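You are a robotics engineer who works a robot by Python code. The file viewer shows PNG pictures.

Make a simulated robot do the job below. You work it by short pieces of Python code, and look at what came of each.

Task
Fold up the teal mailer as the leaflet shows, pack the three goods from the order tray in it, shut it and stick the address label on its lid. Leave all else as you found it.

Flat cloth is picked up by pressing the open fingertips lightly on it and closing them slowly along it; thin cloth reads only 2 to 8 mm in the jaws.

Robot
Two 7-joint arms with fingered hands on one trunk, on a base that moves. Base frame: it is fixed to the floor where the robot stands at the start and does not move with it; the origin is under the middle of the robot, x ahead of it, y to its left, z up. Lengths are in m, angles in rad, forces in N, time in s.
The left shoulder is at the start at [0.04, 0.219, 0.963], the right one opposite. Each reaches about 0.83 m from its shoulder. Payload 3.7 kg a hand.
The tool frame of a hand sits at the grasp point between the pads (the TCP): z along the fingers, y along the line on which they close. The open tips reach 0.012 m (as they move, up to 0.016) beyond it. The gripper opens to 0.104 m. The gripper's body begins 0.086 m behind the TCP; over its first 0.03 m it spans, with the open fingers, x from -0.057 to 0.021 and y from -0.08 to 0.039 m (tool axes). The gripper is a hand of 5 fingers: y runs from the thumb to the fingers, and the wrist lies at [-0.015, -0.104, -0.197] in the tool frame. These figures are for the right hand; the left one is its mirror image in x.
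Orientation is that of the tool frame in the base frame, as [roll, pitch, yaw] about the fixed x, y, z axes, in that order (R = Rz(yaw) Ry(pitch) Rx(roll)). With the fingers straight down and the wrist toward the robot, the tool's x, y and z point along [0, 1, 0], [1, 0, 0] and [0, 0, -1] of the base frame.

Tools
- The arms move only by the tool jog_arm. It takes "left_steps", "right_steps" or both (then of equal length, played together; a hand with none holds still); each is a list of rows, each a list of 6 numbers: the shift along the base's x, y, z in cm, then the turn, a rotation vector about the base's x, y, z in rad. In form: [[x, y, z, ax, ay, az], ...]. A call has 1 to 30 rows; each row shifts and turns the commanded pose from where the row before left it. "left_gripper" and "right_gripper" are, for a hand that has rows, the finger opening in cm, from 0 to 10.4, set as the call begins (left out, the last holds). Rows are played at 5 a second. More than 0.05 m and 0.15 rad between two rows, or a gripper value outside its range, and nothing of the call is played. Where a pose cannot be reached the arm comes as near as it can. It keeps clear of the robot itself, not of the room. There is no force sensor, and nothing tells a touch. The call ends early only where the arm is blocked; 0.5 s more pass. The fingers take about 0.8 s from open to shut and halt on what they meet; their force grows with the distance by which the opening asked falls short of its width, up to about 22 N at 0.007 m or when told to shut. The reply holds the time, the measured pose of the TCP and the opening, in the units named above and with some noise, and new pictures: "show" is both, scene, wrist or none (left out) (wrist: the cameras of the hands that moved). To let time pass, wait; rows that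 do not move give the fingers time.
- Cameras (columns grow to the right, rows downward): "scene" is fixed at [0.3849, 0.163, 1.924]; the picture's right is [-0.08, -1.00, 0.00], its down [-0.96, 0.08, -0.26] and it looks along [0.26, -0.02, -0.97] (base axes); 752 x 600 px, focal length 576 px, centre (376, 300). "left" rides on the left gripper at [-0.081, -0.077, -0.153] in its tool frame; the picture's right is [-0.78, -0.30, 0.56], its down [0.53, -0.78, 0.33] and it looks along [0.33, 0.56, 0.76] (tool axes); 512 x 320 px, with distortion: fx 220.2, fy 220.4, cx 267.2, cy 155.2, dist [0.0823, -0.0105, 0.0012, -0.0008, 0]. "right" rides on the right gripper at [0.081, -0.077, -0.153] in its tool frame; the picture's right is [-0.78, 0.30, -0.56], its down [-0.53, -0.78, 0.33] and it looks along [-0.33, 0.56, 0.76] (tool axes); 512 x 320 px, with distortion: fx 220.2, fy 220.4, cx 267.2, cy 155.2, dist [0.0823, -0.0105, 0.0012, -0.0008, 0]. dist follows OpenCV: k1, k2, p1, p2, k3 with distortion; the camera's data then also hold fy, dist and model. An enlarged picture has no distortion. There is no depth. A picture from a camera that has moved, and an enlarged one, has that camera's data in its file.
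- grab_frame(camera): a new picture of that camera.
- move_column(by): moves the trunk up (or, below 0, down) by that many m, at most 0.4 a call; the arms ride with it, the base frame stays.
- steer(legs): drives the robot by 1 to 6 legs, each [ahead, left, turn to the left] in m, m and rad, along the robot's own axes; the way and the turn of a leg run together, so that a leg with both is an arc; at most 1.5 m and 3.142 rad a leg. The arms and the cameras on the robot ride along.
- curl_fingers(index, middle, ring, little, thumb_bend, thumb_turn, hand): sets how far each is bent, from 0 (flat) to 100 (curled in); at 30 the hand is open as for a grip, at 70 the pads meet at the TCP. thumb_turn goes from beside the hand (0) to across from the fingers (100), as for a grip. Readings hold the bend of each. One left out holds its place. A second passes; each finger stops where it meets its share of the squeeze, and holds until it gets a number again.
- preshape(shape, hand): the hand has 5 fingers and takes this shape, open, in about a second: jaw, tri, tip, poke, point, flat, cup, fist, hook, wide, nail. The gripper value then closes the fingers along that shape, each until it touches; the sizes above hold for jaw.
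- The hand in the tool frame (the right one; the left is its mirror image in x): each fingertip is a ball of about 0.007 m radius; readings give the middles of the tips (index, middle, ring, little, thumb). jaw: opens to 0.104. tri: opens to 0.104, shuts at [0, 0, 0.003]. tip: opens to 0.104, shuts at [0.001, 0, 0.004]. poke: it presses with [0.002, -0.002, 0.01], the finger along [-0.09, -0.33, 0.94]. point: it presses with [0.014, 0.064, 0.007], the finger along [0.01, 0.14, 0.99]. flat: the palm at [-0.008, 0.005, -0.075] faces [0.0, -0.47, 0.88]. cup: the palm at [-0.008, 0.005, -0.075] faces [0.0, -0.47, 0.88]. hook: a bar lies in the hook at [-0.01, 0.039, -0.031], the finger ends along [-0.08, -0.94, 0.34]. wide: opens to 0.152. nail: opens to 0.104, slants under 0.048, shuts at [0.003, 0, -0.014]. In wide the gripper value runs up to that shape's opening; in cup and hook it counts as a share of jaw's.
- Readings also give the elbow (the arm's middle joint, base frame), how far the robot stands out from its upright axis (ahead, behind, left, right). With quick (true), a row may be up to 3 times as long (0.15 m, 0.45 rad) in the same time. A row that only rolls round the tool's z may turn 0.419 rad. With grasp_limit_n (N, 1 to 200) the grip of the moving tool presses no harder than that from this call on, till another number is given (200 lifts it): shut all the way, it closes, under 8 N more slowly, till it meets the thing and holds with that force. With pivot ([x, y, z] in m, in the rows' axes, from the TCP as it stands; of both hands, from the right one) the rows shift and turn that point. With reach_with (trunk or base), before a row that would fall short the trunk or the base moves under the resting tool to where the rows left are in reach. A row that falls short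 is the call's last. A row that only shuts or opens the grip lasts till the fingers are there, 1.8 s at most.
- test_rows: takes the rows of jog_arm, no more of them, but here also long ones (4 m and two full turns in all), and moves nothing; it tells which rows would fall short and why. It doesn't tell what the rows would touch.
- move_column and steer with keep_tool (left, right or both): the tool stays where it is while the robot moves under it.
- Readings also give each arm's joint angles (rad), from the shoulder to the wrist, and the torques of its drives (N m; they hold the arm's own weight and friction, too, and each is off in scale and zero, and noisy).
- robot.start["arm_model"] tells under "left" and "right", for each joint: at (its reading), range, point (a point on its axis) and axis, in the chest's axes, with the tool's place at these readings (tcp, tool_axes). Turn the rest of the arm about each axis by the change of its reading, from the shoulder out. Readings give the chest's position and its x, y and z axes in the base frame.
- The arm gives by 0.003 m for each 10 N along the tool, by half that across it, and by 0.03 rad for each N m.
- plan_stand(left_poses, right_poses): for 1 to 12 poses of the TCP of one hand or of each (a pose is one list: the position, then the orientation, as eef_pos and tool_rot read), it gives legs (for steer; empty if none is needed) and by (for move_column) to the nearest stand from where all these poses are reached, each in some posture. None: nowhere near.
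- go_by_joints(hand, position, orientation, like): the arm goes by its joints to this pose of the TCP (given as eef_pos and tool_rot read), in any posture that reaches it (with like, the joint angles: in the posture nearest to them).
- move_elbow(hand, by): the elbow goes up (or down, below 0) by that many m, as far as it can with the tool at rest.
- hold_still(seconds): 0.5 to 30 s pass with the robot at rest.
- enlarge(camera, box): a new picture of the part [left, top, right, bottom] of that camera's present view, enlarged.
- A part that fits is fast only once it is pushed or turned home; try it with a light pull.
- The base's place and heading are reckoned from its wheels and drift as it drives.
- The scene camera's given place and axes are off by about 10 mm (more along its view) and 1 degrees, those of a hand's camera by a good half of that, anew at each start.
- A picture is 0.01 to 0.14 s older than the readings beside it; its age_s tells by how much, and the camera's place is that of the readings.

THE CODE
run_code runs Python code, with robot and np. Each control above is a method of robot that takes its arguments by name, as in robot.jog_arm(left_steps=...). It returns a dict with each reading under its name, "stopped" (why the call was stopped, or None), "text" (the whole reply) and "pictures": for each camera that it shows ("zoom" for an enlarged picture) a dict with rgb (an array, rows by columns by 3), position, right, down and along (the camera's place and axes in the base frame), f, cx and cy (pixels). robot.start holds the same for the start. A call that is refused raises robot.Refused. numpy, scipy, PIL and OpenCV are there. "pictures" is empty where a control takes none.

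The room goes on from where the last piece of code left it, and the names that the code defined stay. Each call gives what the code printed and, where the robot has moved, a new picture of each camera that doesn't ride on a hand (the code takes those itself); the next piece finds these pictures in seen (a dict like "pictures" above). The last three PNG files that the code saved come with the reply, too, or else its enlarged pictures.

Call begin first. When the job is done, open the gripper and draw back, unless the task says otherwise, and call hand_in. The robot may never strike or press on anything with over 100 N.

Request:
begin()

```text
The code runs in /workdir/runs/start0.
t: 0.0
left_eef_pos: [0.3995, 0.4451, 0.884]
left_tool_rot: [-3.141, -0.001, 1.571]
left_opening: 0.1034
left_shape: jaw
left_bend: [30.0, 30.0, 30.0, 30.0, 30.0, 97.0]
left_fingertips: [[-0.0062, 0.0578, 0.0028], [0.0109, 0.0599, 0.0037], [0.0287, 0.0597, 0.0007], [0.0434, 0.0573, -0.0194], [0.0, -0.059, 0.0015]]
left_joint angles: [0.34, 1.255, 0.342, 1.976, 1.3, -1.709, 0.286]
left_joint torques: [5.63, 10.86, 5.4, 0.78, -0.29, 0.75, 0.08]
left_elbow: [0.0903, 0.523, 0.8799]
right_eef_pos: [0.3776, -0.3641, 0.8854]
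right_tool_rot: [-3.141, 0.0, 1.571]
right_opening: 0.1032
right_shape: jaw
right_bend: [30.0, 30.0, 30.0, 30.0, 30.0, 97.0]
right_fingertips: [[0.0065, 0.0583, 0.0027], [-0.0125, 0.0584, 0.0034], [-0.0283, 0.0591, 0.0002], [-0.0424, 0.0568, -0.0181], [-0.0005, -0.0598, 0.0021]]
right_joint angles: [1.047, 1.602, -0.59, 2.22, -1.662, 1.403, -2.499]
right_joint torques: [5.43, 4.65, 5.44, -1.28, -0.45, -0.56, 0.03]
right_elbow: [0.05, -0.5365, 0.9749]
trunk travel left (down, up): [-0.2, 0.271]
robot x, y, heading: [0.0017, 0.0008, -0.0]
stands out: [0.475, 0.437, 0.592, 0.603]
chest position: [-0.0006, 0.0006, 0.9638]
chest axes: [[1.0, 0.0, 0.0004], [0.0, 1.0, -0.0002], [-0.0004, 0.0002, 1.0]]
at 0 s; pictures: scene
```

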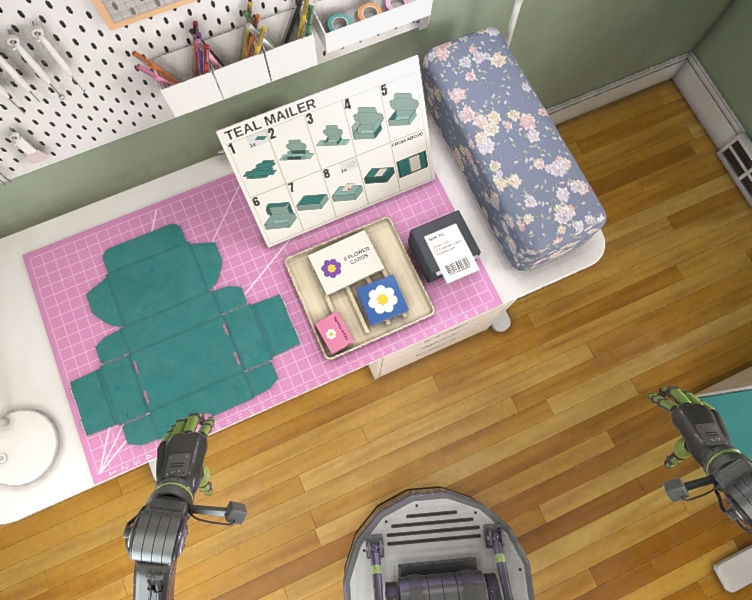

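```python
from PIL import Image
def save(p,name):
    Image.fromarray(np.asarray(p['rgb']).astype(np.uint8)).save(name)
r=robot.enlarge(camera='scene',box=[210,45,445,255]); save(r['pictures']['zoom'],'a.png')
print({k:v for k,v in r['pictures']['zoom'].items() if k!='rgb'}, r['pictures']['zoom']['rgb'].shape)
r=robot.enlarge(camera='scene',box=[50,210,320,460]); save(r['pictures']['zoom'],'b.png')
r=robot.enlarge(camera='scene',box=[275,195,500,375]); save(r['pictures']['zoom'],'c.png')
print(robot.start.keys())
print(robot.start['arm_model'])
print({k:v for k,v in robot.start['pictures']['scene'].items() if k!='rgb'})
```

```text
{'position': array([0.3849, 0.163 , 1.924 ]), 'right': array([-0.0785, -0.9969,  0.    ]), 'down': array([-0.9628,  0.0758, -0.2595]), 'along': array([ 0.2587, -0.0204, -0.9657]), 'f': 1646.7, 'cx': 514.6, 'cy': 728.6, 'age_s': 0.098} (600, 752, 3)
dict_keys(['stopped', 'text', 't', 'left_eef_pos', 'left_tool_rot', 'left_opening', 'left_shape', 'left_bend', 'left_fingertips', 'left_joint angles', 'left_joint torques', 'left_elbow', 'right_eef_pos', 'right_tool_rot', 'right_opening', 'right_shape', 'right_bend', 'right_fingertips', 'right_joint angles', 'right_joint torques', 'right_elbow', 'trunk travel left (down, up)', 'robot x, y, heading', 'stands out', 'chest position', 'chest axes', 'pictures', 'arm_model'])
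{'left': {'at': [0.34104, 1.25437, 0.34226, 1.97659, 1.30079, -1.70815, 0.28571], 'range': [[-1.15192, 2.96706], [-0.40143, 2.56563], [-2.56563, 2.56563], [0.03491, 2.51327], [-2.86234, 2.86234], [-2.00713, 2.00713], [-3.00197, 3.00197]], 'point': [[0.0404, 0.1504, 0.0006], [0.0404, 0.219, 0.0006], [0.0502, 0.3094, -0.0273], [0.0889, 0.5225, -0.08], [0.1604, 0.5146, -0.0168], [0.2952, 0.459, 0.1188], [0.3283, 0.459, 0.0749]], 'axis': [[0.0, -1.0, -0.0002], [0.9425, -0.0001, 0.3341], [-0.1039, -0.9504, 0.2931], [0.6154, -0.2929, -0.7318], [-0.6769, 0.2793, -0.6811], [-0.2252, -0.9594, -0.1697], [-0.6016, -0.0001, 0.7988]], 'slides': [False, False, False, False, False, False, False], 'tcp': [0.3996, 0.4441, -0.0784], 'tool_axes': [[0.0, 1.0, 0.0002], [1.0, 0.0, -0.0003], [-0.0003, 0.0002, -1.0]]}, 'right': {'at': [1.04702, 1.60256, -0.58957, 2.22041, -1.66208, 1.40342, -2.49949], 'range': [[-1.15192, 2.96706], [-0.40143, 2.56563], [-2.56563, 2.56563], [0.03491, 2.51327], [-2.86234, 2.86234], [-2.00713, 2.00713], [-3.00197, 3.00197]], 'point': [[0.0404, -0.1508, 0.0005], [0.0404, -0.2193, 0.0005], [0.0377, -0.3144, 0.002], [0.0496, -0.5367, 0.0143], [0.1285, -0.4975, 0.052], [0.274, -0.3799, 0.1201], [0.3071, -0.3799, 0.0761]], 'axis': [[0.0, -1.0, -0.0002], [-0.5005, 0.0002, -0.8658], [-0.0275, -0.9995, 0.0157], [-0.4409, 0.0262, 0.8972], [0.731, 0.5905, 0.342], [-0.4784, 0.8008, -0.3602], [0.6015, 0.0, -0.7988]], 'slides': [False, False, False, False, False, False, False], 'tcp': [0.3784, -0.3649, -0.0772], 'tool_axes': [[0.0, 1.0, 0.0], [1.0, 0.0, -0.0004], [-0.0004, 0.0, -1.0]]}}
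{'position': array([0.3849, 0.163 , 1.924 ]), 'right': array([-0.0785, -0.9969,  0.    ]), 'down': array([-0.9628,  0.0758, -0.2595]), 'along': array([ 0.2587, -0.0204, -0.9657]), 'f': 576.3, 'cx': 376.0, 'cy': 300.0, 'age_s': 0.098}
at 0 s; pictures: a.png, b.png, c.png
```

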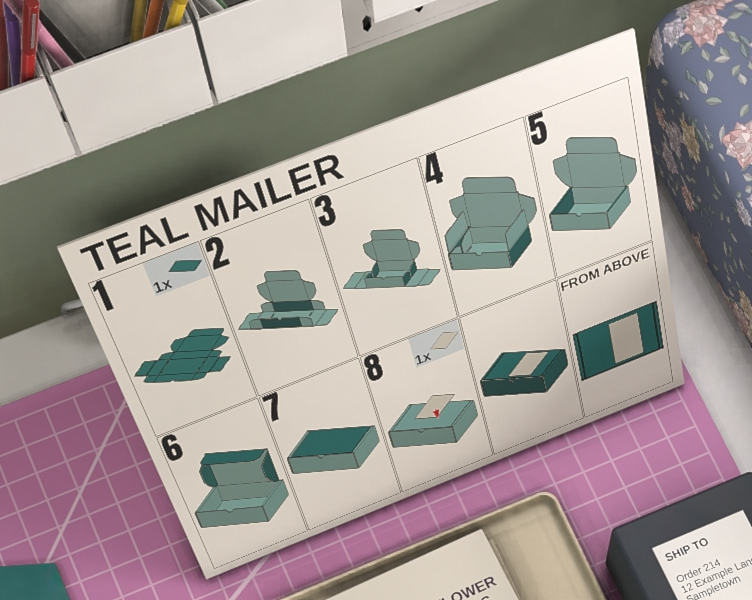

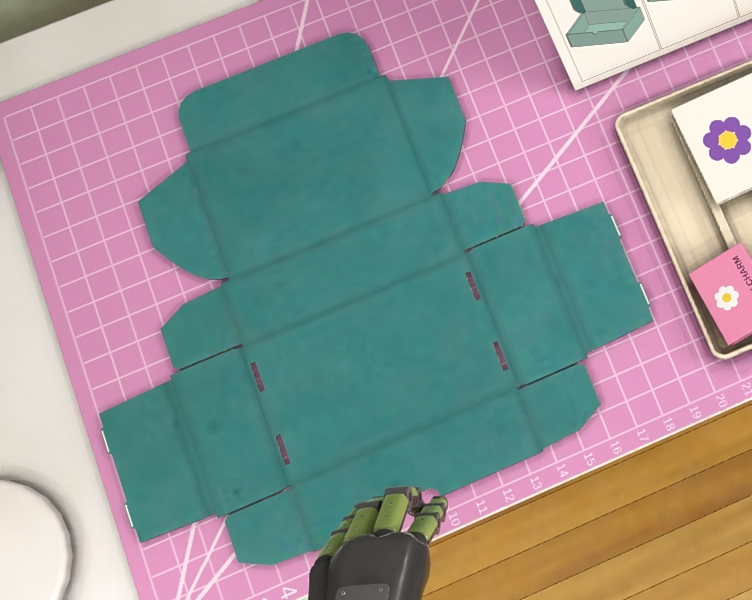

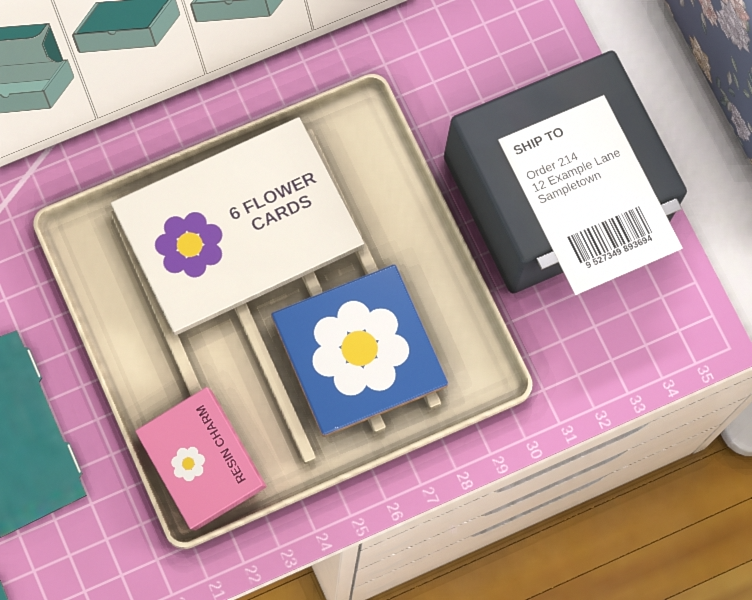

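```python
r=robot.enlarge(camera='scene',box=[235,105,360,205]); save(r['pictures']['zoom'],'a.png')
r=robot.enlarge(camera='scene',box=[315,70,440,170]); save(r['pictures']['zoom'],'b.png')
r=robot.enlarge(camera='scene',box=[250,145,375,245]); save(r['pictures']['zoom'],'c.png')
```

```text
at 0 s; pictures: a.png, b.png, c.png
```

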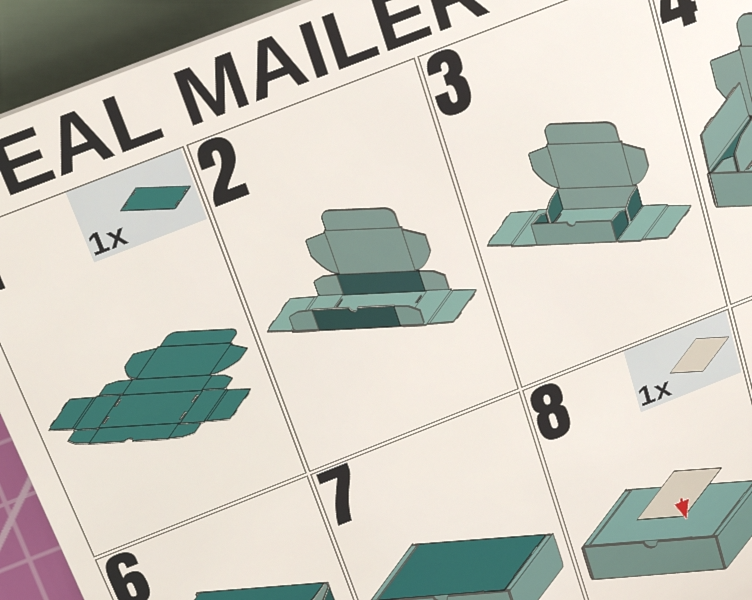

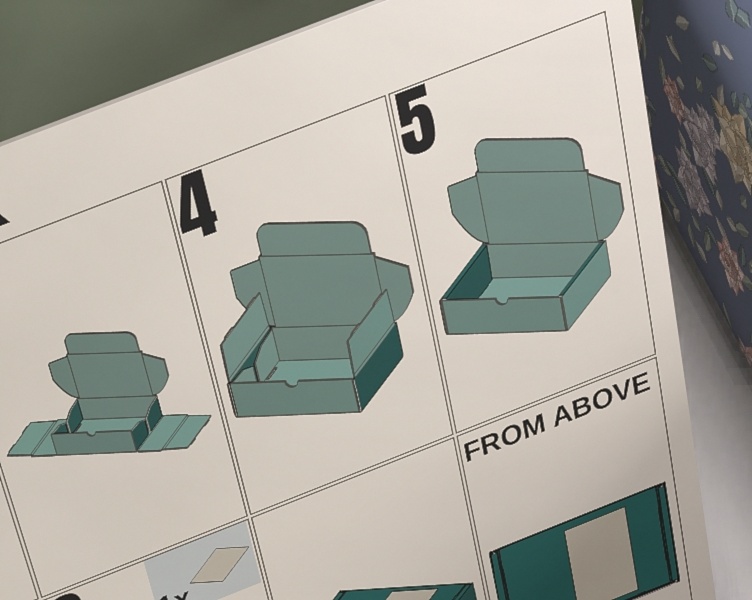

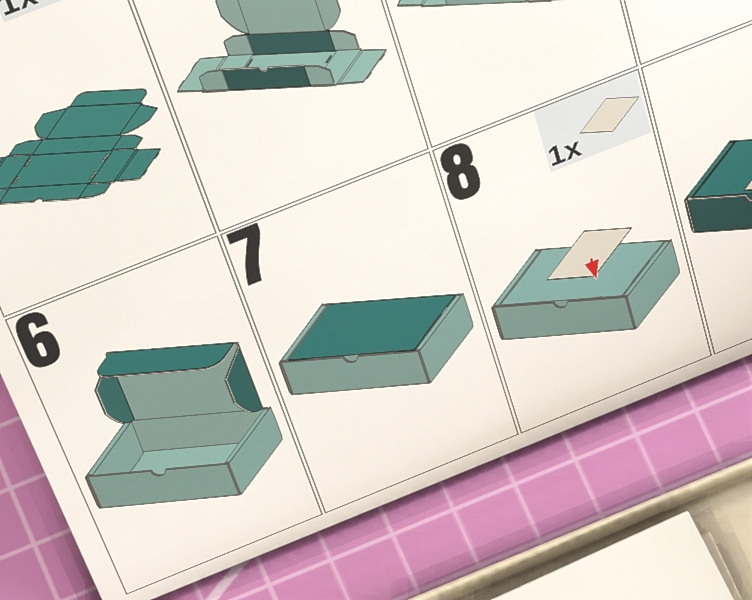

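```python
import cv2
from scipy.spatial.transform import Rotation as Rot
np.set_printoptions(precision=4,suppress=True,linewidth=150)
def ray(p,u,v):
    if 'dist' in p and p['dist'] is not None:
        K=np.array([[p['f'],0,p['cx']],[0,p.get('fy',p['f']),p['cy']],[0,0,1.]])
        x,y=cv2.undistortPoints(np.array([[[u,v]]],float),K,np.array(p['dist'],float))[0,0]
    else:
        x,y=(u-p['cx'])/p['f'],(v-p['cy'])/p['f']
    d=np.array(p['along'])+x*np.array(p['right'])+y*np.array(p['down'])
    return np.array(p['position'],float),d/np.linalg.norm(d)
def onz(p,u,v,z):
    o,d=ray(p,u,v); return o+d*(z-o[2])/d[2]
def proj(p,X):
    X=np.atleast_2d(X)-np.array(p['position'])
    c=np.stack([X@p['right'],X@p['down'],X@p['along']],1)
    x,y=c[:,0]/c[:,2],c[:,1]/c[:,2]
    if 'dist' in p and p['dist'] is not None:
        k1,k2,p1,p2,k3=p['dist']; r2=x*x+y*y; s=1+k1*r2+k2*r2**2+k3*r2**3
        x,y=x*s+2*p1*x*y+p2*(r2+2*x*x),y*s+p1*(r2+2*y*y)+2*p2*x*y
    return np.stack([p['cx']+p['f']*x,p['cy']+p.get('fy',p['f'])*y],1)
def tri(*obs):
    A=np.zeros((3,3));b=np.zeros(3);rs=[]
    for p,u,v in obs:
        o,d=ray(p,u,v);M=np.eye(3)-np.outer(d,d);A+=M;b+=M@o;rs.append((o,M))
    X=np.linalg.solve(A,b)
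    return X,[float(np.linalg.norm(M@(X-o))) for o,M in rs]
S0=robot.start['pictures']['scene']
for z in (0.70,0.75,0.8):
    a,b,c=onz(S0,23,255,z),onz(S0,95,483,z),onz(S0,503,305,z)
    print(z,a,b,c,np.linalg.norm(a-b),np.linalg.norm(b-c),np.degrees(np.arctan2(*(a-b)[[1,0]])),np.degrees(np.arctan2(*(b-c)[[1,0]])))
r=robot.grab_frame(camera='left'); L0=r['pictures']['left']; save(L0,'a.png'); print({k:v for k,v in L0.items() if k!='rgb'})
r=robot.grab_frame(camera='right'); R0=r['pictures']['right']; save(R0,'b.png')
```

```text
0.7 [0.8794 0.9195 0.7   ] [0.3747 0.7349 0.7   ] [ 0.6796 -0.1398  0.7   ] 0.5374016767838081 0.9263330738510749 20.08230794565648 109.2182199617618
0.75 [0.8592 0.8886 0.75  ] [0.3751 0.7116 0.75  ] [ 0.6676 -0.1274  0.75  ] 0.5154489939086525 0.8884926705074853 20.082307945656485 109.2182199617618
0.8 [0.839  0.8577 0.8   ] [0.3755 0.6882 0.8   ] [ 0.6555 -0.115   0.8   ] 0.49349631103349695 0.8506522671638955 20.08230794565649 109.2182199617618
{'position': array([0.3228, 0.3619, 1.034 ]), 'right': array([-0.2955, -0.7771, -0.5557]), 'down': array([-0.7762,  0.5345, -0.3347]), 'along': array([ 0.557 ,  0.3324, -0.761 ]), 'f': 220.2, 'cx': 267.2, 'cy': 155.2, 'fy': 220.4, 'dist': array([ 0.0823, -0.0105,  0.0012, -0.0008,  0.    ]), 'model': 'radial', 'age_s': 0.088}
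at 0 s; pictures: a.png, b.png
```

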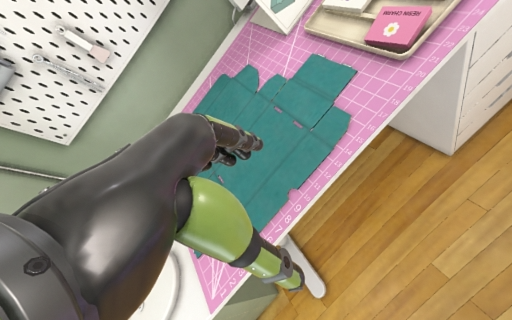

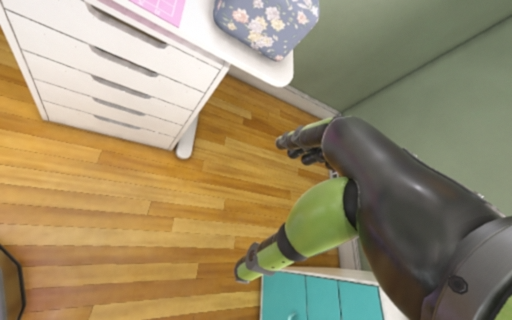

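```python
print(tri((S0,95,483),(L0,212,316)))
print(tri((S0,299,343),(L0,357,71)))
print(tri((S0,283,294),(L0,313,54)))
print(tri((S0,503,305),(R0,180,26)))
r=robot.enlarge(camera='left',box=[180,30,400,230]); ZL=r['pictures']['zoom']; save(ZL,'a.png')
r=robot.enlarge(camera='scene',box=[0,200,376,550]); save(r['pictures']['zoom'],'b.png')
r=robot.enlarge(camera='scene',box=[300,250,752,600]); save(r['pictures']['zoom'],'c.png')
```

```text
(array([0.3678, 0.7616, 0.6461]), [0.0065718770981535585, 0.00657187709815352])
(array([0.6268, 0.3004, 0.6856]), [0.01280678820710734, 0.012806788207107293])
(array([0.7472, 0.336 , 0.675 ]), [0.008363599982842676, 0.008363599982842657])
(array([ 0.6911, -0.1548,  0.6837]), [0.01263954283642652, 0.012639542836426335])
at 0 s; pictures: a.png, b.png, c.png
```

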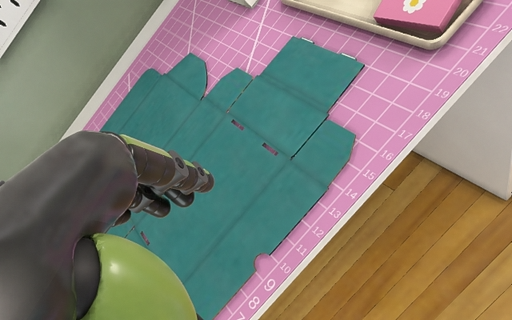

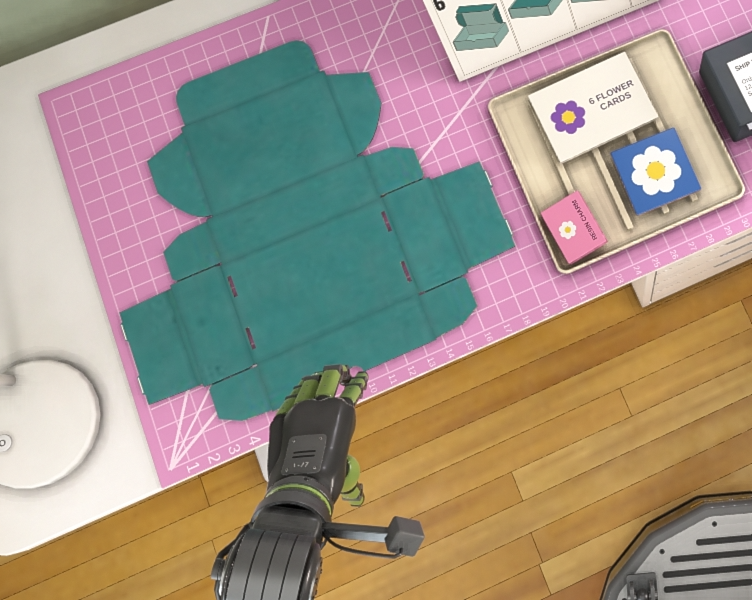

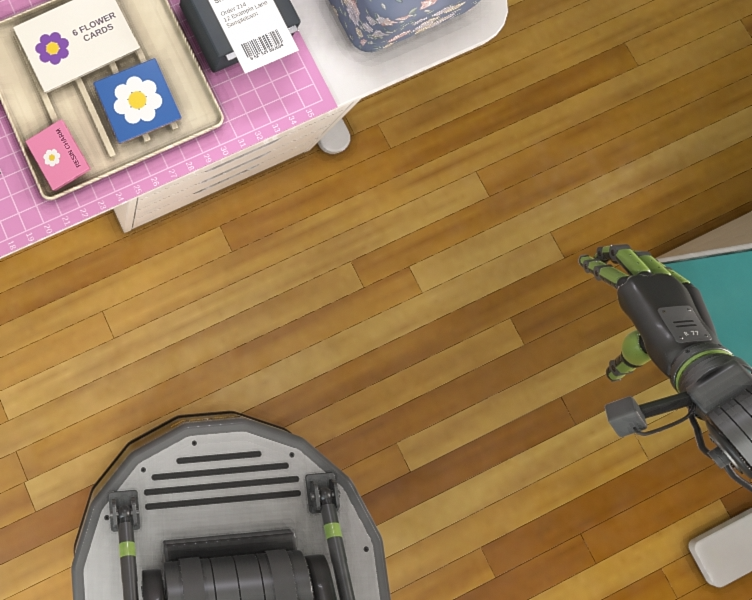

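```python
r=robot.enlarge(camera='scene',box=[50,210,320,460]); Z=r['pictures']['zoom']
pts={'floorFL':(289,488),'floorFR':(519,387),'floorBR':(467,251),'floorBL':(242,345),'backTR':(441,193),'backTL':(223,281),'lidR':(386,76),'lidL':(188,153),'sideR_F':(587,356),'sideR_B':(538,224),'rollR_F':(653,321),'rollR_B':(607,204),'rollL_F':(141,542),'rollL_B':(100,413),'frontR':(543,451),'tuck':(270,58)}
W={k:onz(Z,*v,0.70) for k,v in pts.items()}
c=(W['floorFL']+W['floorFR']+W['floorBR']+W['floorBL'])/4
e2=W['floorFL']-W['floorFR']+W['floorBL']-W['floorBR'];e2/=np.linalg.norm(e2);e1=np.array([e2[1],-e2[0],0])
print(c,np.degrees(np.arctan2(e1[1],e1[0])))
for k,v in W.items(): print(k,np.round([(v-c)@e1,(v-c)@e2],4))
for n,uv,z in [('matFL',(95,483),.7),('matFR',(503,305),.7),('foot',(153,470),0.02),('drawer',(376,378),0.0),('lamp',(20,447),.71),('basefront',(428,488),0.25),('baseL',(345,590),.25),('baseR',(533,590),.25),('tray',(328,359),.72),('trayB',(285,258),.72),('leaf',(267,247),.7),('leafTop',(217,131),.9),('tableback',(100,185),.7)]:
    v=onz(S0,*uv,z); print(n,v,np.round([(v-c)@e1,(v-c)@e2],3))
print(tri((S0,153,470),(L0,300,262)), onz(L0,318,295,0.02))
```

```text
[0.6063 0.5514 0.7   ] 19.598691482909313
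floorFL [-0.0686  0.1075]
floorFR [-0.0678 -0.1065]
floorBR [ 0.0678 -0.1072]
floorBL [0.0686 0.1062]
backTR [ 0.1292 -0.1043]
backTL [0.1317 0.104 ]
lidR [ 0.2585 -0.0961]
lidL [0.2615 0.0967]
sideR_F [-0.0666 -0.1717]
sideR_B [ 0.0652 -0.1753]
rollR_F [-0.0613 -0.2374]
rollR_B [ 0.0571 -0.2399]
rollL_F [-0.0602  0.2383]
rollL_B [0.0617 0.2392]
frontR [-0.129  -0.1058]
tuck [ 0.3204 -0.002 ]
matFL [0.3747 0.7349 0.7   ] [-0.157  0.251]
matFR [ 0.6796 -0.1398  0.7   ] [-0.163 -0.676]
foot [0.3942 0.8713 0.02  ] [-0.093  0.373]
drawer [0.6317 0.1435 0.    ] [-0.113 -0.393]
lamp [0.4574 0.8862 0.71  ] [-0.028  0.365]
basefront [0.2853 0.0265 0.25  ] [-0.478 -0.387]
baseL [0.0466 0.272  0.25  ] [-0.621 -0.075]
baseR [ 0.0075 -0.2246  0.25  ] [-0.824 -0.53 ]
tray [0.5871 0.2484 0.72  ] [-0.12  -0.279]
trayB [0.8189 0.3302 0.72  ] [ 0.126 -0.28 ]
leaf [0.8555 0.3725 0.7   ] [ 0.175 -0.252]
leafTop [1.0326 0.4305 0.9   ] [ 0.361 -0.257]
tableback [1.039  0.7548 0.7   ] [0.476 0.047]
(array([0.4111, 0.7342, 0.3094]), [0.03312584452174313, 0.03312584452174325]) [0.337  0.8142 0.02  ]
at 0 s; pictures: 013_zoom.png
```

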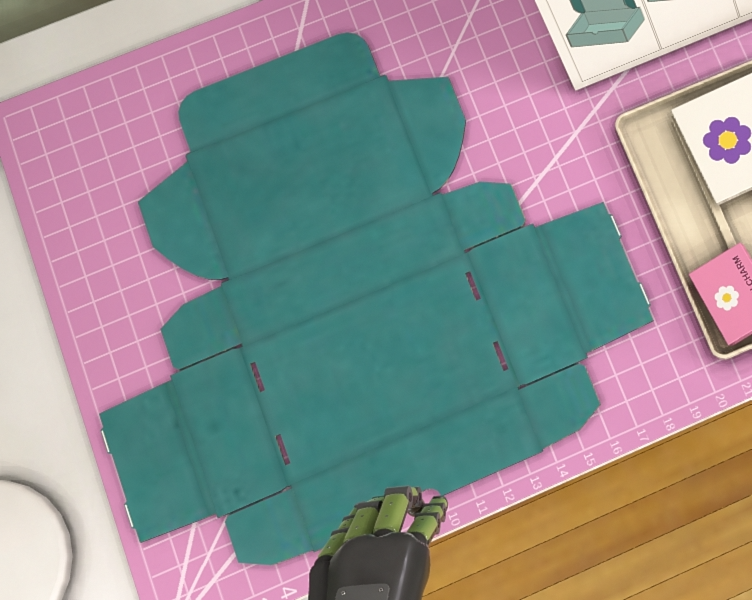

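```python
r=robot.jog_arm(left_steps=[[-1.0,-3.2,1.5,0,0,0]]*6,right_steps=[[-0.6,1.8,1.5,0,0,0]]*6,show='both')
print(r['text'])
save(r['pictures']['left'],'a.png')
r=robot.jog_arm(left_steps=[[0,0,0,0.1,0,0.1]]*5,show='wrist')
save(r['pictures']['left'],'b.png'); L1=r['pictures']['left']
print(r['left_eef_pos'],r['left_tool_rot'])
```

```text
t: 2.4
left_eef_pos: [0.3399, 0.2522, 0.972]
left_tool_rot: [-3.141, -0.001, 1.571]
left_opening: 0.1036
left_shape: jaw
left_bend: [30.0, 30.0, 30.0, 30.0, 30.0, 97.0]
left_fingertips: [[-0.0062, 0.0578, 0.0028], [0.0109, 0.0599, 0.0037], [0.0287, 0.0597, 0.0007], [0.0434, 0.0573, -0.0194], [0.0, -0.059, 0.0015]]
left_joint angles: [1.422, 1.077, -0.538, 2.365, 1.529, -2.023, 1.093]
left_joint torques: [6.58, 1.74, 4.1, -1.92, -0.67, 0.37, 0.07]
left_elbow: [0.1995, 0.495, 0.9868]
right_eef_pos: [0.3422, -0.2581, 0.9768]
right_tool_rot: [-3.141, 0.0, 1.571]
right_opening: 0.1035
right_shape: jaw
right_bend: [30.0, 30.0, 30.0, 30.0, 30.0, 97.0]
right_fingertips: [[0.0065, 0.0583, 0.0027], [-0.0125, 0.0584, 0.0034], [-0.0283, 0.0591, 0.0002], [-0.0424, 0.0568, -0.0181], [-0.0005, -0.0598, 0.0021]]
right_joint angles: [1.452, 1.107, -0.578, 2.347, -1.609, 1.99, -2.072]
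right_joint torques: [8.44, 0.34, 3.49, -2.31, -0.7, -0.23, -0.02]
right_elbow: [0.1928, -0.4953, 0.9927]
left joints allow a turn about the tool's z of: [3.665, -2.269]
right joints allow a turn about the tool's z of: [4.887, -0.873]
trunk travel left (down, up): [-0.2, 0.271]
robot x, y, heading: [0.0017, 0.0008, -0.0]
stands out: [0.419, 0.427, 0.57, 0.574]
chest position: [0.001, -0.0002, 0.9914]
chest axes: [[1.0, 0.0, -0.0003], [0.0, 1.0, 0.0], [0.0003, 0.0, 1.0]]
[0.3402, 0.2526, 0.974] [3.004, -0.476, 2.116]
at 4 s; pictures: scene, a.png, b.png
```

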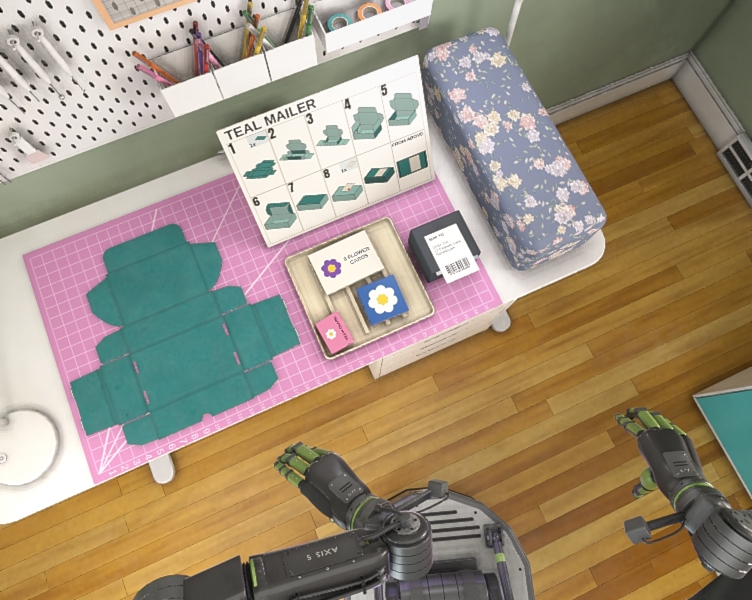

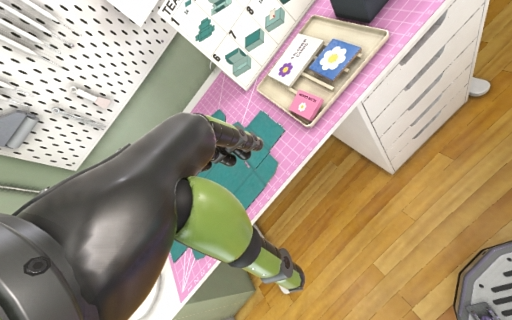

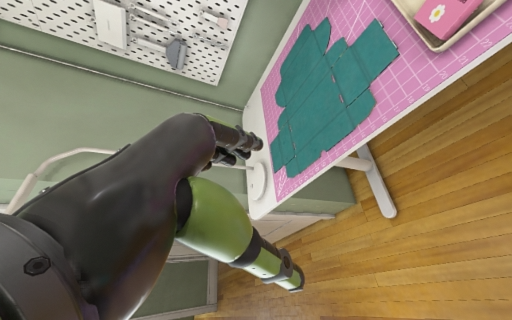

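```python
def toolR(rpy): return Rot.from_euler('xyz',rpy).as_matrix()
print(L1['along'],L1['position'])
t=robot.test_rows(left_steps=[[0,0,0,0.08,0,0.1]]*7); print(t['text'])
r=robot.jog_arm(left_steps=[[0,0,0,0.08,0,0.1]]*7,show='wrist')
save(r['pictures']['left'],'b.png'); L2=r['pictures']['left']
print(r['left_eef_pos'],r['left_tool_rot'],r['stopped'],L2['along'])
```

```text
[ 0.2458  0.8588 -0.4496] [0.3284 0.0841 1.0604]
left hand would fall short: row 7 (row 7: joint 3, 6 at its end (1 is at the shoulder); short by 0.001 m and 0.052 rad; another posture of the arm reaches the last pose; with reach_with the robot looks for a place from which the rows are in reach)
left fingertips at the last pose, as now bent (base frame): [[0.366, 0.299, 0.997], [0.354, 0.3, 1.008], [0.344, 0.297, 1.023], [0.342, 0.282, 1.042], [0.313, 0.208, 0.944]]
[0.339, 0.2512, 0.974] [2.458, -0.743, 3.111] None [-0.3803  0.9236  0.0482]
at 7 s; pictures: scene, b.png
```

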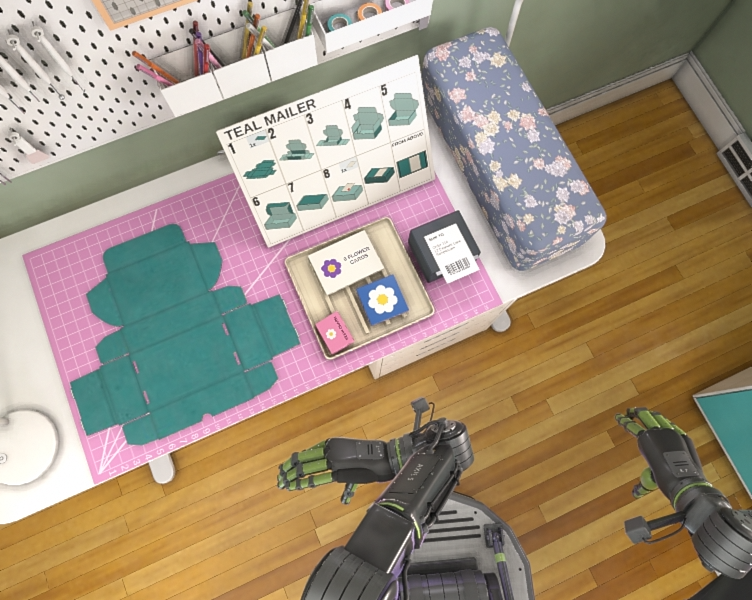

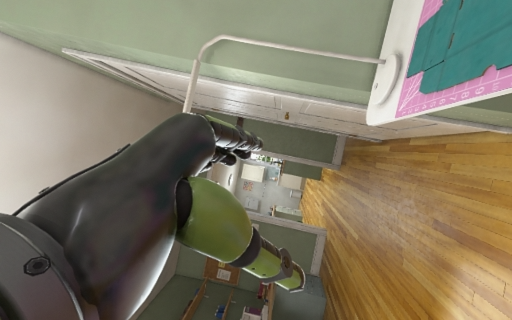

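```python
def wk(v): return np.round([(v-c)@e1,(v-c)@e2,v[2]],3)
for n,a,b in [('polefoot',(250,168),(385,62)),('bend',(85,150),(222,37)),('head0',(33,178),(197,62)),('head1',(8,210),(186,112))]:
    X,e=tri((L1,*a),(L2,*b)); print(n,X,wk(X),e)
print(wk(onz(L2,385,62,0.72)), wk(onz(S0,3,409,0.72)),wk(onz(S0,5,458,0.72)))
r=robot.jog_arm(left_steps=[[0,0,0,-0.08,0,-0.1]]*7+[[0,0,0,-0.1,0,-0.1]]*5)
print(r['text'])
```

```text
polefoot [0.4988 0.9258 0.6932] [0.024 0.389 0.693] [0.0068288536831254834, 0.006828853683125476]
bend [0.4901 0.9003 1.2253] [0.008 0.368 1.225] [0.0014502308051684018, 0.001450230805168331]
head0 [0.4016 0.8966 1.3067] [-0.077  0.394  1.307] [0.0020572303540900717, 0.0020572303540902647]
head1 [0.3189 0.5545 1.2013] [-0.27   0.099  1.201] [0.016920422673030903, 0.01692042267303089]
[-0.018  0.3    0.72 ] [0.058 0.372 0.72 ] [-0.039  0.393  0.72 ]
t: 10.1
left_eef_pos: [0.3381, 0.2532, 0.9736]
left_tool_rot: [3.135, 0.038, 1.53]
left_opening: 0.1036
left_shape: jaw
left_bend: [30.0, 30.0, 30.0, 30.0, 30.0, 97.0]
left_fingertips: [[-0.0062, 0.0578, 0.0028], [0.0109, 0.0599, 0.0037], [0.0287, 0.0597, 0.0007], [0.0434, 0.0573, -0.0194], [0.0, -0.059, 0.0015]]
left_joint angles: [2.623, 1.307, -1.906, 2.363, 1.707, -1.489, 1.025]
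left_joint torques: [4.38, -7.42, 4.54, -3.22, -0.74, 0.51, 0.05]
left_elbow: [0.0945, 0.5222, 1.0739]
right_eef_pos: [0.3428, -0.2564, 0.9763]
right_tool_rot: [-3.141, 0.0, 1.571]
right_opening: 0.1035
right_shape: jaw
right_bend: [30.0, 30.0, 30.0, 30.0, 30.0, 97.0]
right_fingertips: [[0.0065, 0.0583, 0.0027], [-0.0125, 0.0584, 0.0034], [-0.0283, 0.0591, 0.0002], [-0.0424, 0.0568, -0.0181], [-0.0005, -0.0598, 0.0021]]
right_joint angles: [1.461, 1.1, -0.579, 2.342, -1.607, 1.997, -2.07]
right_joint torques: [8.14, 0.5, 3.84, -2.0, -0.61, -0.35, 0.02]
right_elbow: [0.1933, -0.4983, 0.9903]
left joints allow a turn about the tool's z of: [3.665, -2.269]
trunk travel left (down, up): [-0.23, 0.242]
robot x, y, heading: [0.0017, 0.0008, -0.0]
stands out: [0.419, 0.427, 0.588, 0.573]
chest position: [-0.0003, 0.0004, 0.9909]
chest axes: [[1.0, 0.0, 0.0], [0.0, 1.0, -0.0001], [0.0, 0.0001, 1.0]]
at 10 s; pictures: scene
```

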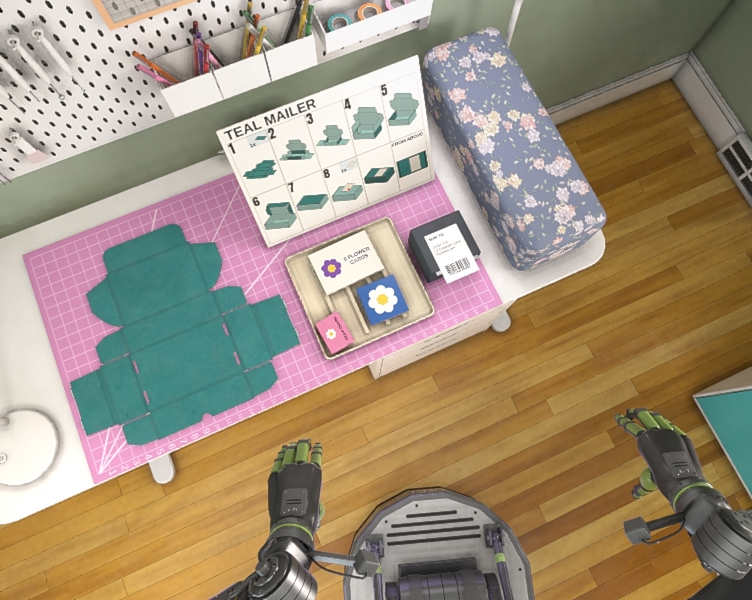

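```python
r=robot.move_elbow(hand='left',by=-0.1); print(r['left_elbow'],r['left_joint angles'])
r=robot.steer(legs=[[0.135,0.36,0],[0,0,0.342]])
print(r['text'])
print({k:v for k,v in r['pictures']['scene'].items() if k!='rgb'})
```

```text
[0.199, 0.499, 0.9769] [1.433, 1.087, -0.503, 2.332, 1.576, -1.995, 1.056]
t: 15.9
left_eef_pos: [0.378, 0.7041, 0.9746]
left_tool_rot: [3.134, 0.038, 1.863]
left_opening: 0.1036
left_shape: jaw
left_bend: [30.0, 30.0, 30.0, 30.0, 30.0, 97.0]
left_fingertips: [[-0.0062, 0.0578, 0.0028], [0.0109, 0.0599, 0.0037], [0.0287, 0.0597, 0.0007], [0.0434, 0.0573, -0.0194], [0.0, -0.059, 0.0015]]
left_joint angles: [1.433, 1.091, -0.503, 2.334, 1.576, -1.993, 1.056]
left_joint torques: [6.83, 0.68, 3.75, -1.9, -0.68, 0.51, 0.06]
left_elbow: [0.1644, 0.8896, 0.9755]
right_eef_pos: [0.5479, 0.2253, 0.9766]
right_tool_rot: [-3.14, 0.002, 1.903]
right_opening: 0.1035
right_shape: jaw
right_bend: [30.0, 30.0, 30.0, 30.0, 30.0, 97.0]
right_fingertips: [[0.0065, 0.0583, 0.0027], [-0.0125, 0.0584, 0.0034], [-0.0283, 0.0591, 0.0002], [-0.0424, 0.0568, -0.0181], [-0.0005, -0.0598, 0.0021]]
right_joint angles: [1.531, 1.094, -0.621, 2.313, -1.581, 2.004, -2.072]
right_joint torques: [8.32, 0.68, 3.8, -2.22, -0.65, -0.28, 0.01]
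right_elbow: [0.49, -0.047, 0.9898]
trunk travel left (down, up): [-0.216, 0.255]
robot x, y, heading: [0.1371, 0.3542, 0.333]
stands out: [0.419, 0.431, 0.573, 0.571]
chest position: [0.1396, 0.3565, 0.9792]
chest axes: [[0.9453, 0.3263, -0.0003], [-0.3263, 0.9453, -0.0003], [0.0001, 0.0004, 1.0]]
{'position': array([0.3849, 0.163 , 1.924 ]), 'right': array([-0.0785, -0.9969,  0.    ]), 'down': array([-0.9628,  0.0758, -0.2595]), 'along': array([ 0.2587, -0.0204, -0.9657]), 'f': 576.3, 'cx': 376.0, 'cy': 300.0, 'age_s': 0.082}
at 16 s; pictures: scene
```

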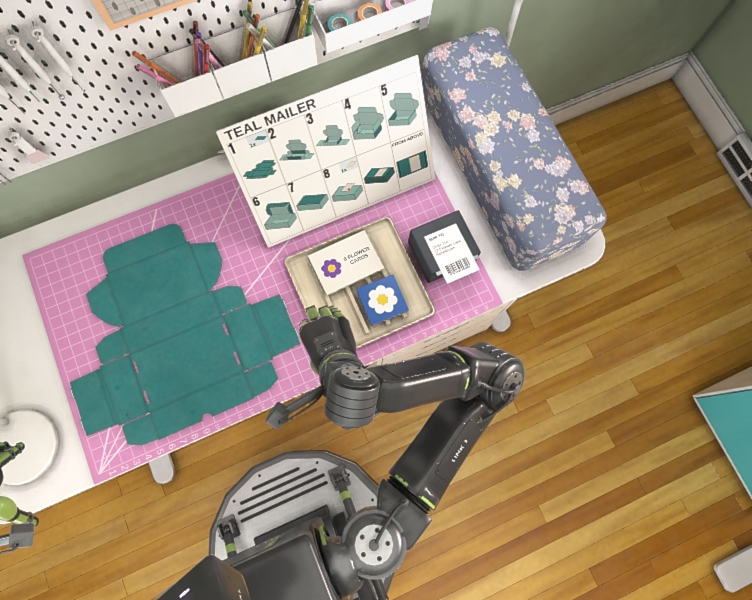

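```python
C0=np.array([0.6063,0.5514,0.0]); TH=np.radians(19.6)
RW=Rot.from_euler('z',TH).as_matrix()
def w2b(p): return C0+RW@np.asarray(p,float)
def b2w(p): return (np.asarray(p,float)-C0)@RW
RD=np.array([[0,1,0],[1,0,0],[0,0,-1.]]).T
def Rx(d): return Rot.from_euler('x',d,degrees=True).as_matrix()
def Ry(d): return Rot.from_euler('y',d,degrees=True).as_matrix()
def Rz(d): return Rot.from_euler('z',d,degrees=True).as_matrix()
def ori(yaw=0,pitch=0,roll=0):
    # yaw about up; pitch>0 tips the fingers forward (toward horizontal); roll about the hand's forward axis
    return Rz(yaw)@Ry(-pitch)@Rx(roll)@RD
ST={'r':r}
def meas(h,r=None):
    r=r or ST['r']; return b2w(r[h+'_eef_pos']),RW.T@toolR(r[h+'_tool_rot'])
CMD={h:meas(h) for h in('left','right')}
def resync(h): CMD[h]=meas(h)
def rows_for(p0,R0,p1,R1,n):
    dp=RW@(p1-p0)*100/n; dr=RW@Rot.from_matrix(R1@R0.T).as_rotvec()/n
    return [list(map(float,np.r_[dp,dr]))]*n
def nrows(p0,R0,p1,R1,step,ang):
    return max(1,int(np.ceil(np.linalg.norm(p1-p0)/step-1e-6)),int(np.ceil(np.linalg.norm(Rot.from_matrix(R1@R0.T).as_rotvec())/ang-1e-6)))
def build(L,Rr,step,ang):
    wp={}
    if L is not None: wp['left']=L if isinstance(L,list) else [L]
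    if Rr is not None: wp['right']=Rr if isinstance(Rr,list) else [Rr]
    m=max(len(v) for v in wp.values()); cur={h:CMD[h] for h in wp}; rows={h:[] for h in wp}; poses={h:[] for h in wp}
    for i in range(m):
        tg={}
        for h in wp:
            p,R=wp[h][min(i,len(wp[h])-1)]
            tg[h]=(cur[h][0] if p is None else np.array(p,float),cur[h][1] if R is None else R)
        n=max(nrows(*cur[h],*tg[h],step,ang) for h in wp)
        for h in wp:
            rows[h]+=rows_for(*cur[h],*tg[h],n)
            rv=Rot.from_matrix(tg[h][1]@cur[h][1].T).as_rotvec()
            poses[h]+=[(cur[h][0]+(tg[h][0]-cur[h][0])*(k+1)/n,Rot.from_rotvec(rv*(k+1)/n).as_matrix()@cur[h][1]) for k in range(n)]
            cur[h]=tg[h]
    return rows,poses
def err(h):
    p,R=meas(h); return (p-CMD[h][0])*1000,np.degrees(Rot.from_matrix(R@CMD[h][1].T).as_rotvec())
def test(L=None,R=None,step=0.045,ang=0.14):
    rows,_=build(L,R,step,ang)
    if max(len(v) for v in rows.values())>30: rows,_=build(L,R,0.2,0.5)
    t=robot.test_rows(**{h+'_steps':v for h,v in rows.items()})
    print('\n'.join(l for l in t['text'].split('\n') if 'fingertips' not in l)); return t
def go(L=None,R=None,step=0.04,ang=0.13,lg=None,rg=None,show=None,quiet=False,**kw):
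    rows,poses=build(L,R,step,ang); n=len(next(iter(rows.values())))
    for i in range(0,n,30):
        a={h+'_steps':v[i:i+30] for h,v in rows.items()}; a.update(kw)
        if i==0:
            if lg is not None: a['left_gripper']=lg
            if rg is not None: a['right_gripper']=rg
        if show and i+30>=n: a['show']=show
        r=robot.jog_arm(**a); ST['r']=r
        for h in rows: CMD[h]=poses[h][min(i+29,n-1)]
        extra=[l for l in r['text'].split('\n') if ':' not in l or any(w in l for w in('short','block','stopped'))]
        bad=r['stopped'] or any('short' in l or 'block' in l for l in extra)
        if bad:
            print('STOP',r['stopped'],extra)
            for h in rows: print(h,'err',*[np.round(x,1) for x in err(h)]); resync(h)
            raise RuntimeError('stopped')
    if not quiet:
        for h in rows: print(h,np.round(meas(h)[0],4),'err',*[np.round(x,1) for x in err(h)],'open',r[h+'_opening'])
    return r
VIEWS=[]
def view(h):
    r=robot.grab_frame(camera=h); ST['r']=r if h+'_eef_pos' in r else ST['r']; p=r['pictures'][h]; p['hand']=h; return p
print(CMD)
r=go(L=([-0.05,0.12,0.9],ori(0)),R=([-0.05,-0.25,0.92],ori(0)))
for h in('left','right'): VIEWS.append(view(h))
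save(VIEWS[0],'a.png');save(VIEWS[1],'b.png')
print(robot.grab_frame(camera='left').keys())
```

```text
{'left': (array([-0.1638,  0.2204,  0.9746]), array([[ 0.0498,  0.9987,  0.0057],
       [ 0.998 , -0.0496, -0.0383],
       [-0.038 ,  0.0076, -0.9992]])), 'right': (array([-0.1644, -0.2876,  0.9766]), array([[ 0.0099,  0.9999, -0.0016],
       [ 0.9999, -0.0099, -0.002 ],
       [-0.002 , -0.0016, -1.    ]]))}
left [-0.0507  0.1221  0.8989] err [-0.7  2.1 -1.1] [ 0.2  0.1 -0.2] open 0.1036
right [-0.0491 -0.2495  0.9206] err [0.9 0.5 0.6] [ 0.1 -0.1  0. ] open 0.1035
dict_keys(['stopped', 'text', 'taken', 'pictures'])
at 18 s; pictures: scene, a.png, b.png
```

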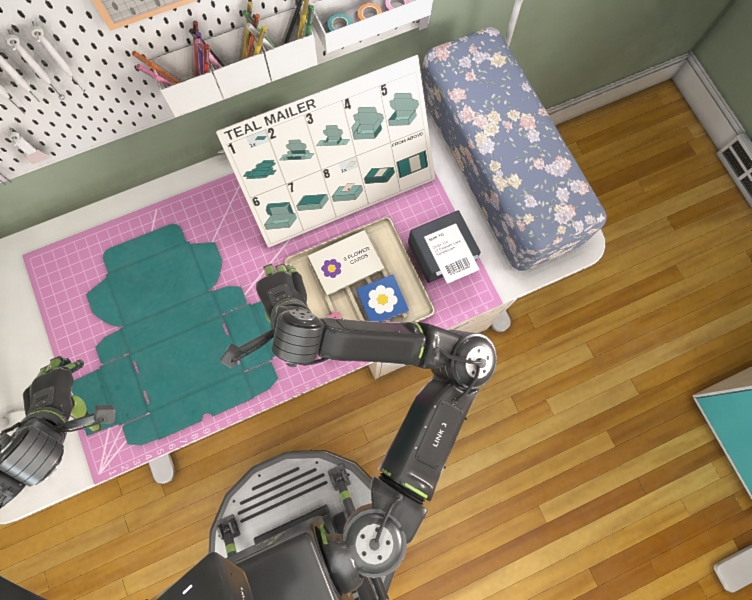

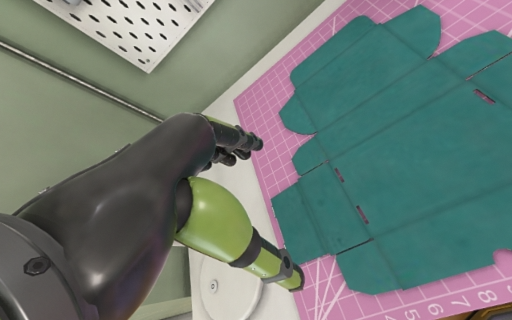

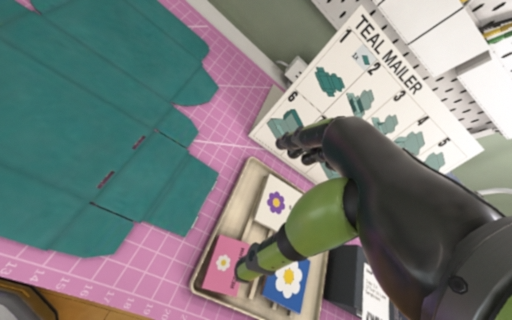

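```python
SV=[]
seq=[(([-0.02,0.15,0.84],ori(-25,0,0)),([-0.02,-0.16,0.86],ori(25,0,0))),
     (([0.10,0.12,0.86],ori(-20,-15,0)),([0.10,-0.14,0.86],ori(20,-15,0))),
     (([-0.12,0.13,0.80],ori(0,10,0)),([-0.12,-0.14,0.82],ori(0,10,0))),
     (([-0.05,0.16,0.92],ori(-45,10,0)),([-0.05,-0.17,0.92],ori(45,10,0))),
     (([-0.06,0.16,0.84],ori(0,0,-20)),([-0.06,-0.17,0.85],ori(0,0,20)))]
for l,rr in seq:
    test(l,rr)
    go(L=l,R=rr)
    for h in('left','right'): VIEWS.append(view(h))
im=np.vstack([np.hstack([VIEWS[i]['rgb'],VIEWS[i+1]['rgb']]) for i in (2,4,6,8,10)])
Image.fromarray(im).save('a.png')
```

```text
every row is in reach
left [-0.0212  0.1523  0.8394] err [-1.2  2.3 -0.6] [ 0.1 -0.3  0.1] open 0.1036
right [-0.0212 -0.1601  0.8587] err [-1.2 -0.1 -1.3] [ 0.   0.2 -0.1] open 0.1035
every row is in reach
left [0.0992 0.1205 0.8587] err [-0.8  0.5 -1.3] [ 0.2  0.2 -0.1] open 0.1036
right [ 0.101  -0.1402  0.8628] err [ 1.  -0.2  2.8] [-0.   0.2  0.2] open 0.1035
left hand would fall short: row 6 (row 6: joint 4 at its end (1 is at the shoulder); short by 0.014 m and 0.035 rad; the last pose is in reach with the trunk moved by -0.1 m; with reach_with the robot looks for a place from which the rows are in reach)
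STOP None ['left hand out of reach, approached as far as the arm can: row 6 (row 6: joint 4 at its end (1 is at the shoulder); short by 0.016 m and 0.035 rad)']
left err [13.4  2.9  6.1] [ 0.4  1.8 -1.4]
right err [ 2.1  0.5 -0.2] [-0.  -0.1 -0.1]
Traceback (most recent call last):
  File "code11", line 10, in <module>
    go(L=l,R=rr)
    ~~^^^^^^^^^^
  File "code10", line 62, in go
    raise RuntimeError('stopped')
RuntimeError: stopped
at 23 s; pictures: scene
```

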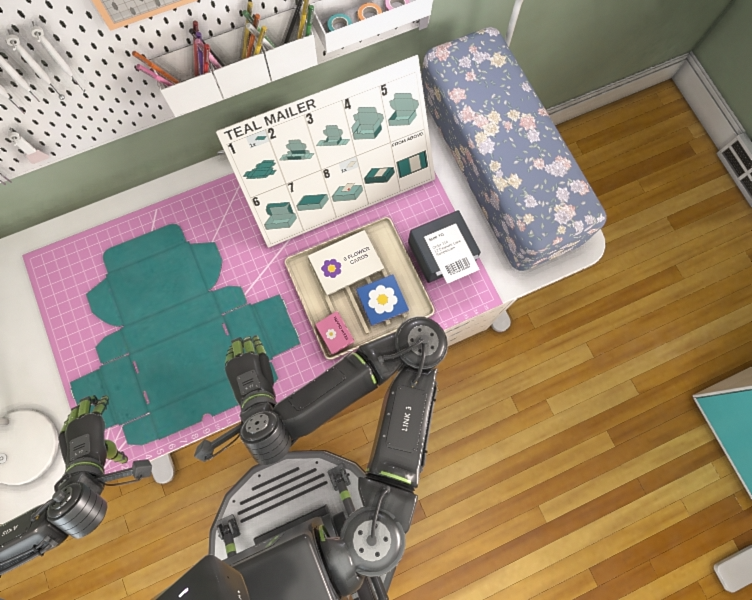

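```python
for h in('left','right'): VIEWS.append(view(h))
r=robot.move_column(by=0.12,keep_tool='both'); ST['r']=r; print(r['text'])
resync('left');resync('right')
for l,rr in seq[3:]:
    test(l,rr)
    go(L=l,R=rr)
    for h in('left','right'): VIEWS.append(view(h))
im=np.vstack([np.hstack([VIEWS[i]['rgb'],VIEWS[i+1]['rgb']]) for i in (2,4,6,8,10)])
Image.fromarray(im).save('a.png')
```

```text
t: 25.2
left_eef_pos: [0.4623, 0.6406, 0.8049]
left_tool_rot: [2.999, -0.007, 1.892]
left_opening: 0.1036
left_shape: jaw
left_bend: [30.0, 30.0, 30.0, 30.0, 30.0, 97.0]
left_fingertips: [[-0.0062, 0.0578, 0.0028], [0.0109, 0.0599, 0.0037], [0.0287, 0.0597, 0.0007], [0.0434, 0.0573, -0.0194], [0.0, -0.059, 0.0015]]
left_joint angles: [0.977, 0.953, -1.436, 2.416, 0.298, -1.482, 1.449]
left_joint torques: [8.27, 3.01, 5.48, 3.03, -0.83, -0.02, 0.03]
left_elbow: [0.1835, 0.8606, 0.9913]
right_eef_pos: [0.5418, 0.3792, 0.8194]
right_tool_rot: [2.967, -0.001, 1.913]
right_opening: 0.1035
right_shape: jaw
right_bend: [30.0, 30.0, 30.0, 30.0, 30.0, 97.0]
right_fingertips: [[0.0065, 0.0583, 0.0027], [-0.0125, 0.0584, 0.0034], [-0.0283, 0.0591, 0.0002], [-0.0424, 0.0568, -0.0181], [-0.0005, -0.0598, 0.0021]]
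right_joint angles: [1.168, 0.738, -1.628, 2.428, -2.833, 1.663, -1.501]
right_joint torques: [10.6, 0.81, 5.1, 2.57, -0.83, 0.19, -0.02]
right_elbow: [0.5318, 0.0494, 1.0011]
trunk travel left (down, up): [-0.338, 0.133]
robot x, y, heading: [0.1371, 0.3543, 0.335]
stands out: [0.469, 0.381, 0.532, 0.481]
chest position: [0.1421, 0.3576, 1.0999]
chest axes: [[0.945, 0.3269, -0.0011], [-0.3269, 0.945, -0.0003], [0.001, 0.0007, 1.0]]
every row is in reach
left [-0.0503  0.1608  0.9225] err [-0.3  0.8  2.5] [-0.2  0.2 -0.1] open 0.1036
right [-0.049  -0.1679  0.9208] err [1.  2.1 0.8] [0.3 0.1 0.2] open 0.1035
every row is in reach
left [-0.0603  0.1591  0.8412] err [-0.3 -0.9  1.2] [-0.1  0.  -0.2] open 0.1036
right [-0.0602 -0.1682  0.8516] err [-0.2  1.8  1.6] [-0.   0.1  0.1] open 0.1035
at 29 s; pictures: scene, a.png
```

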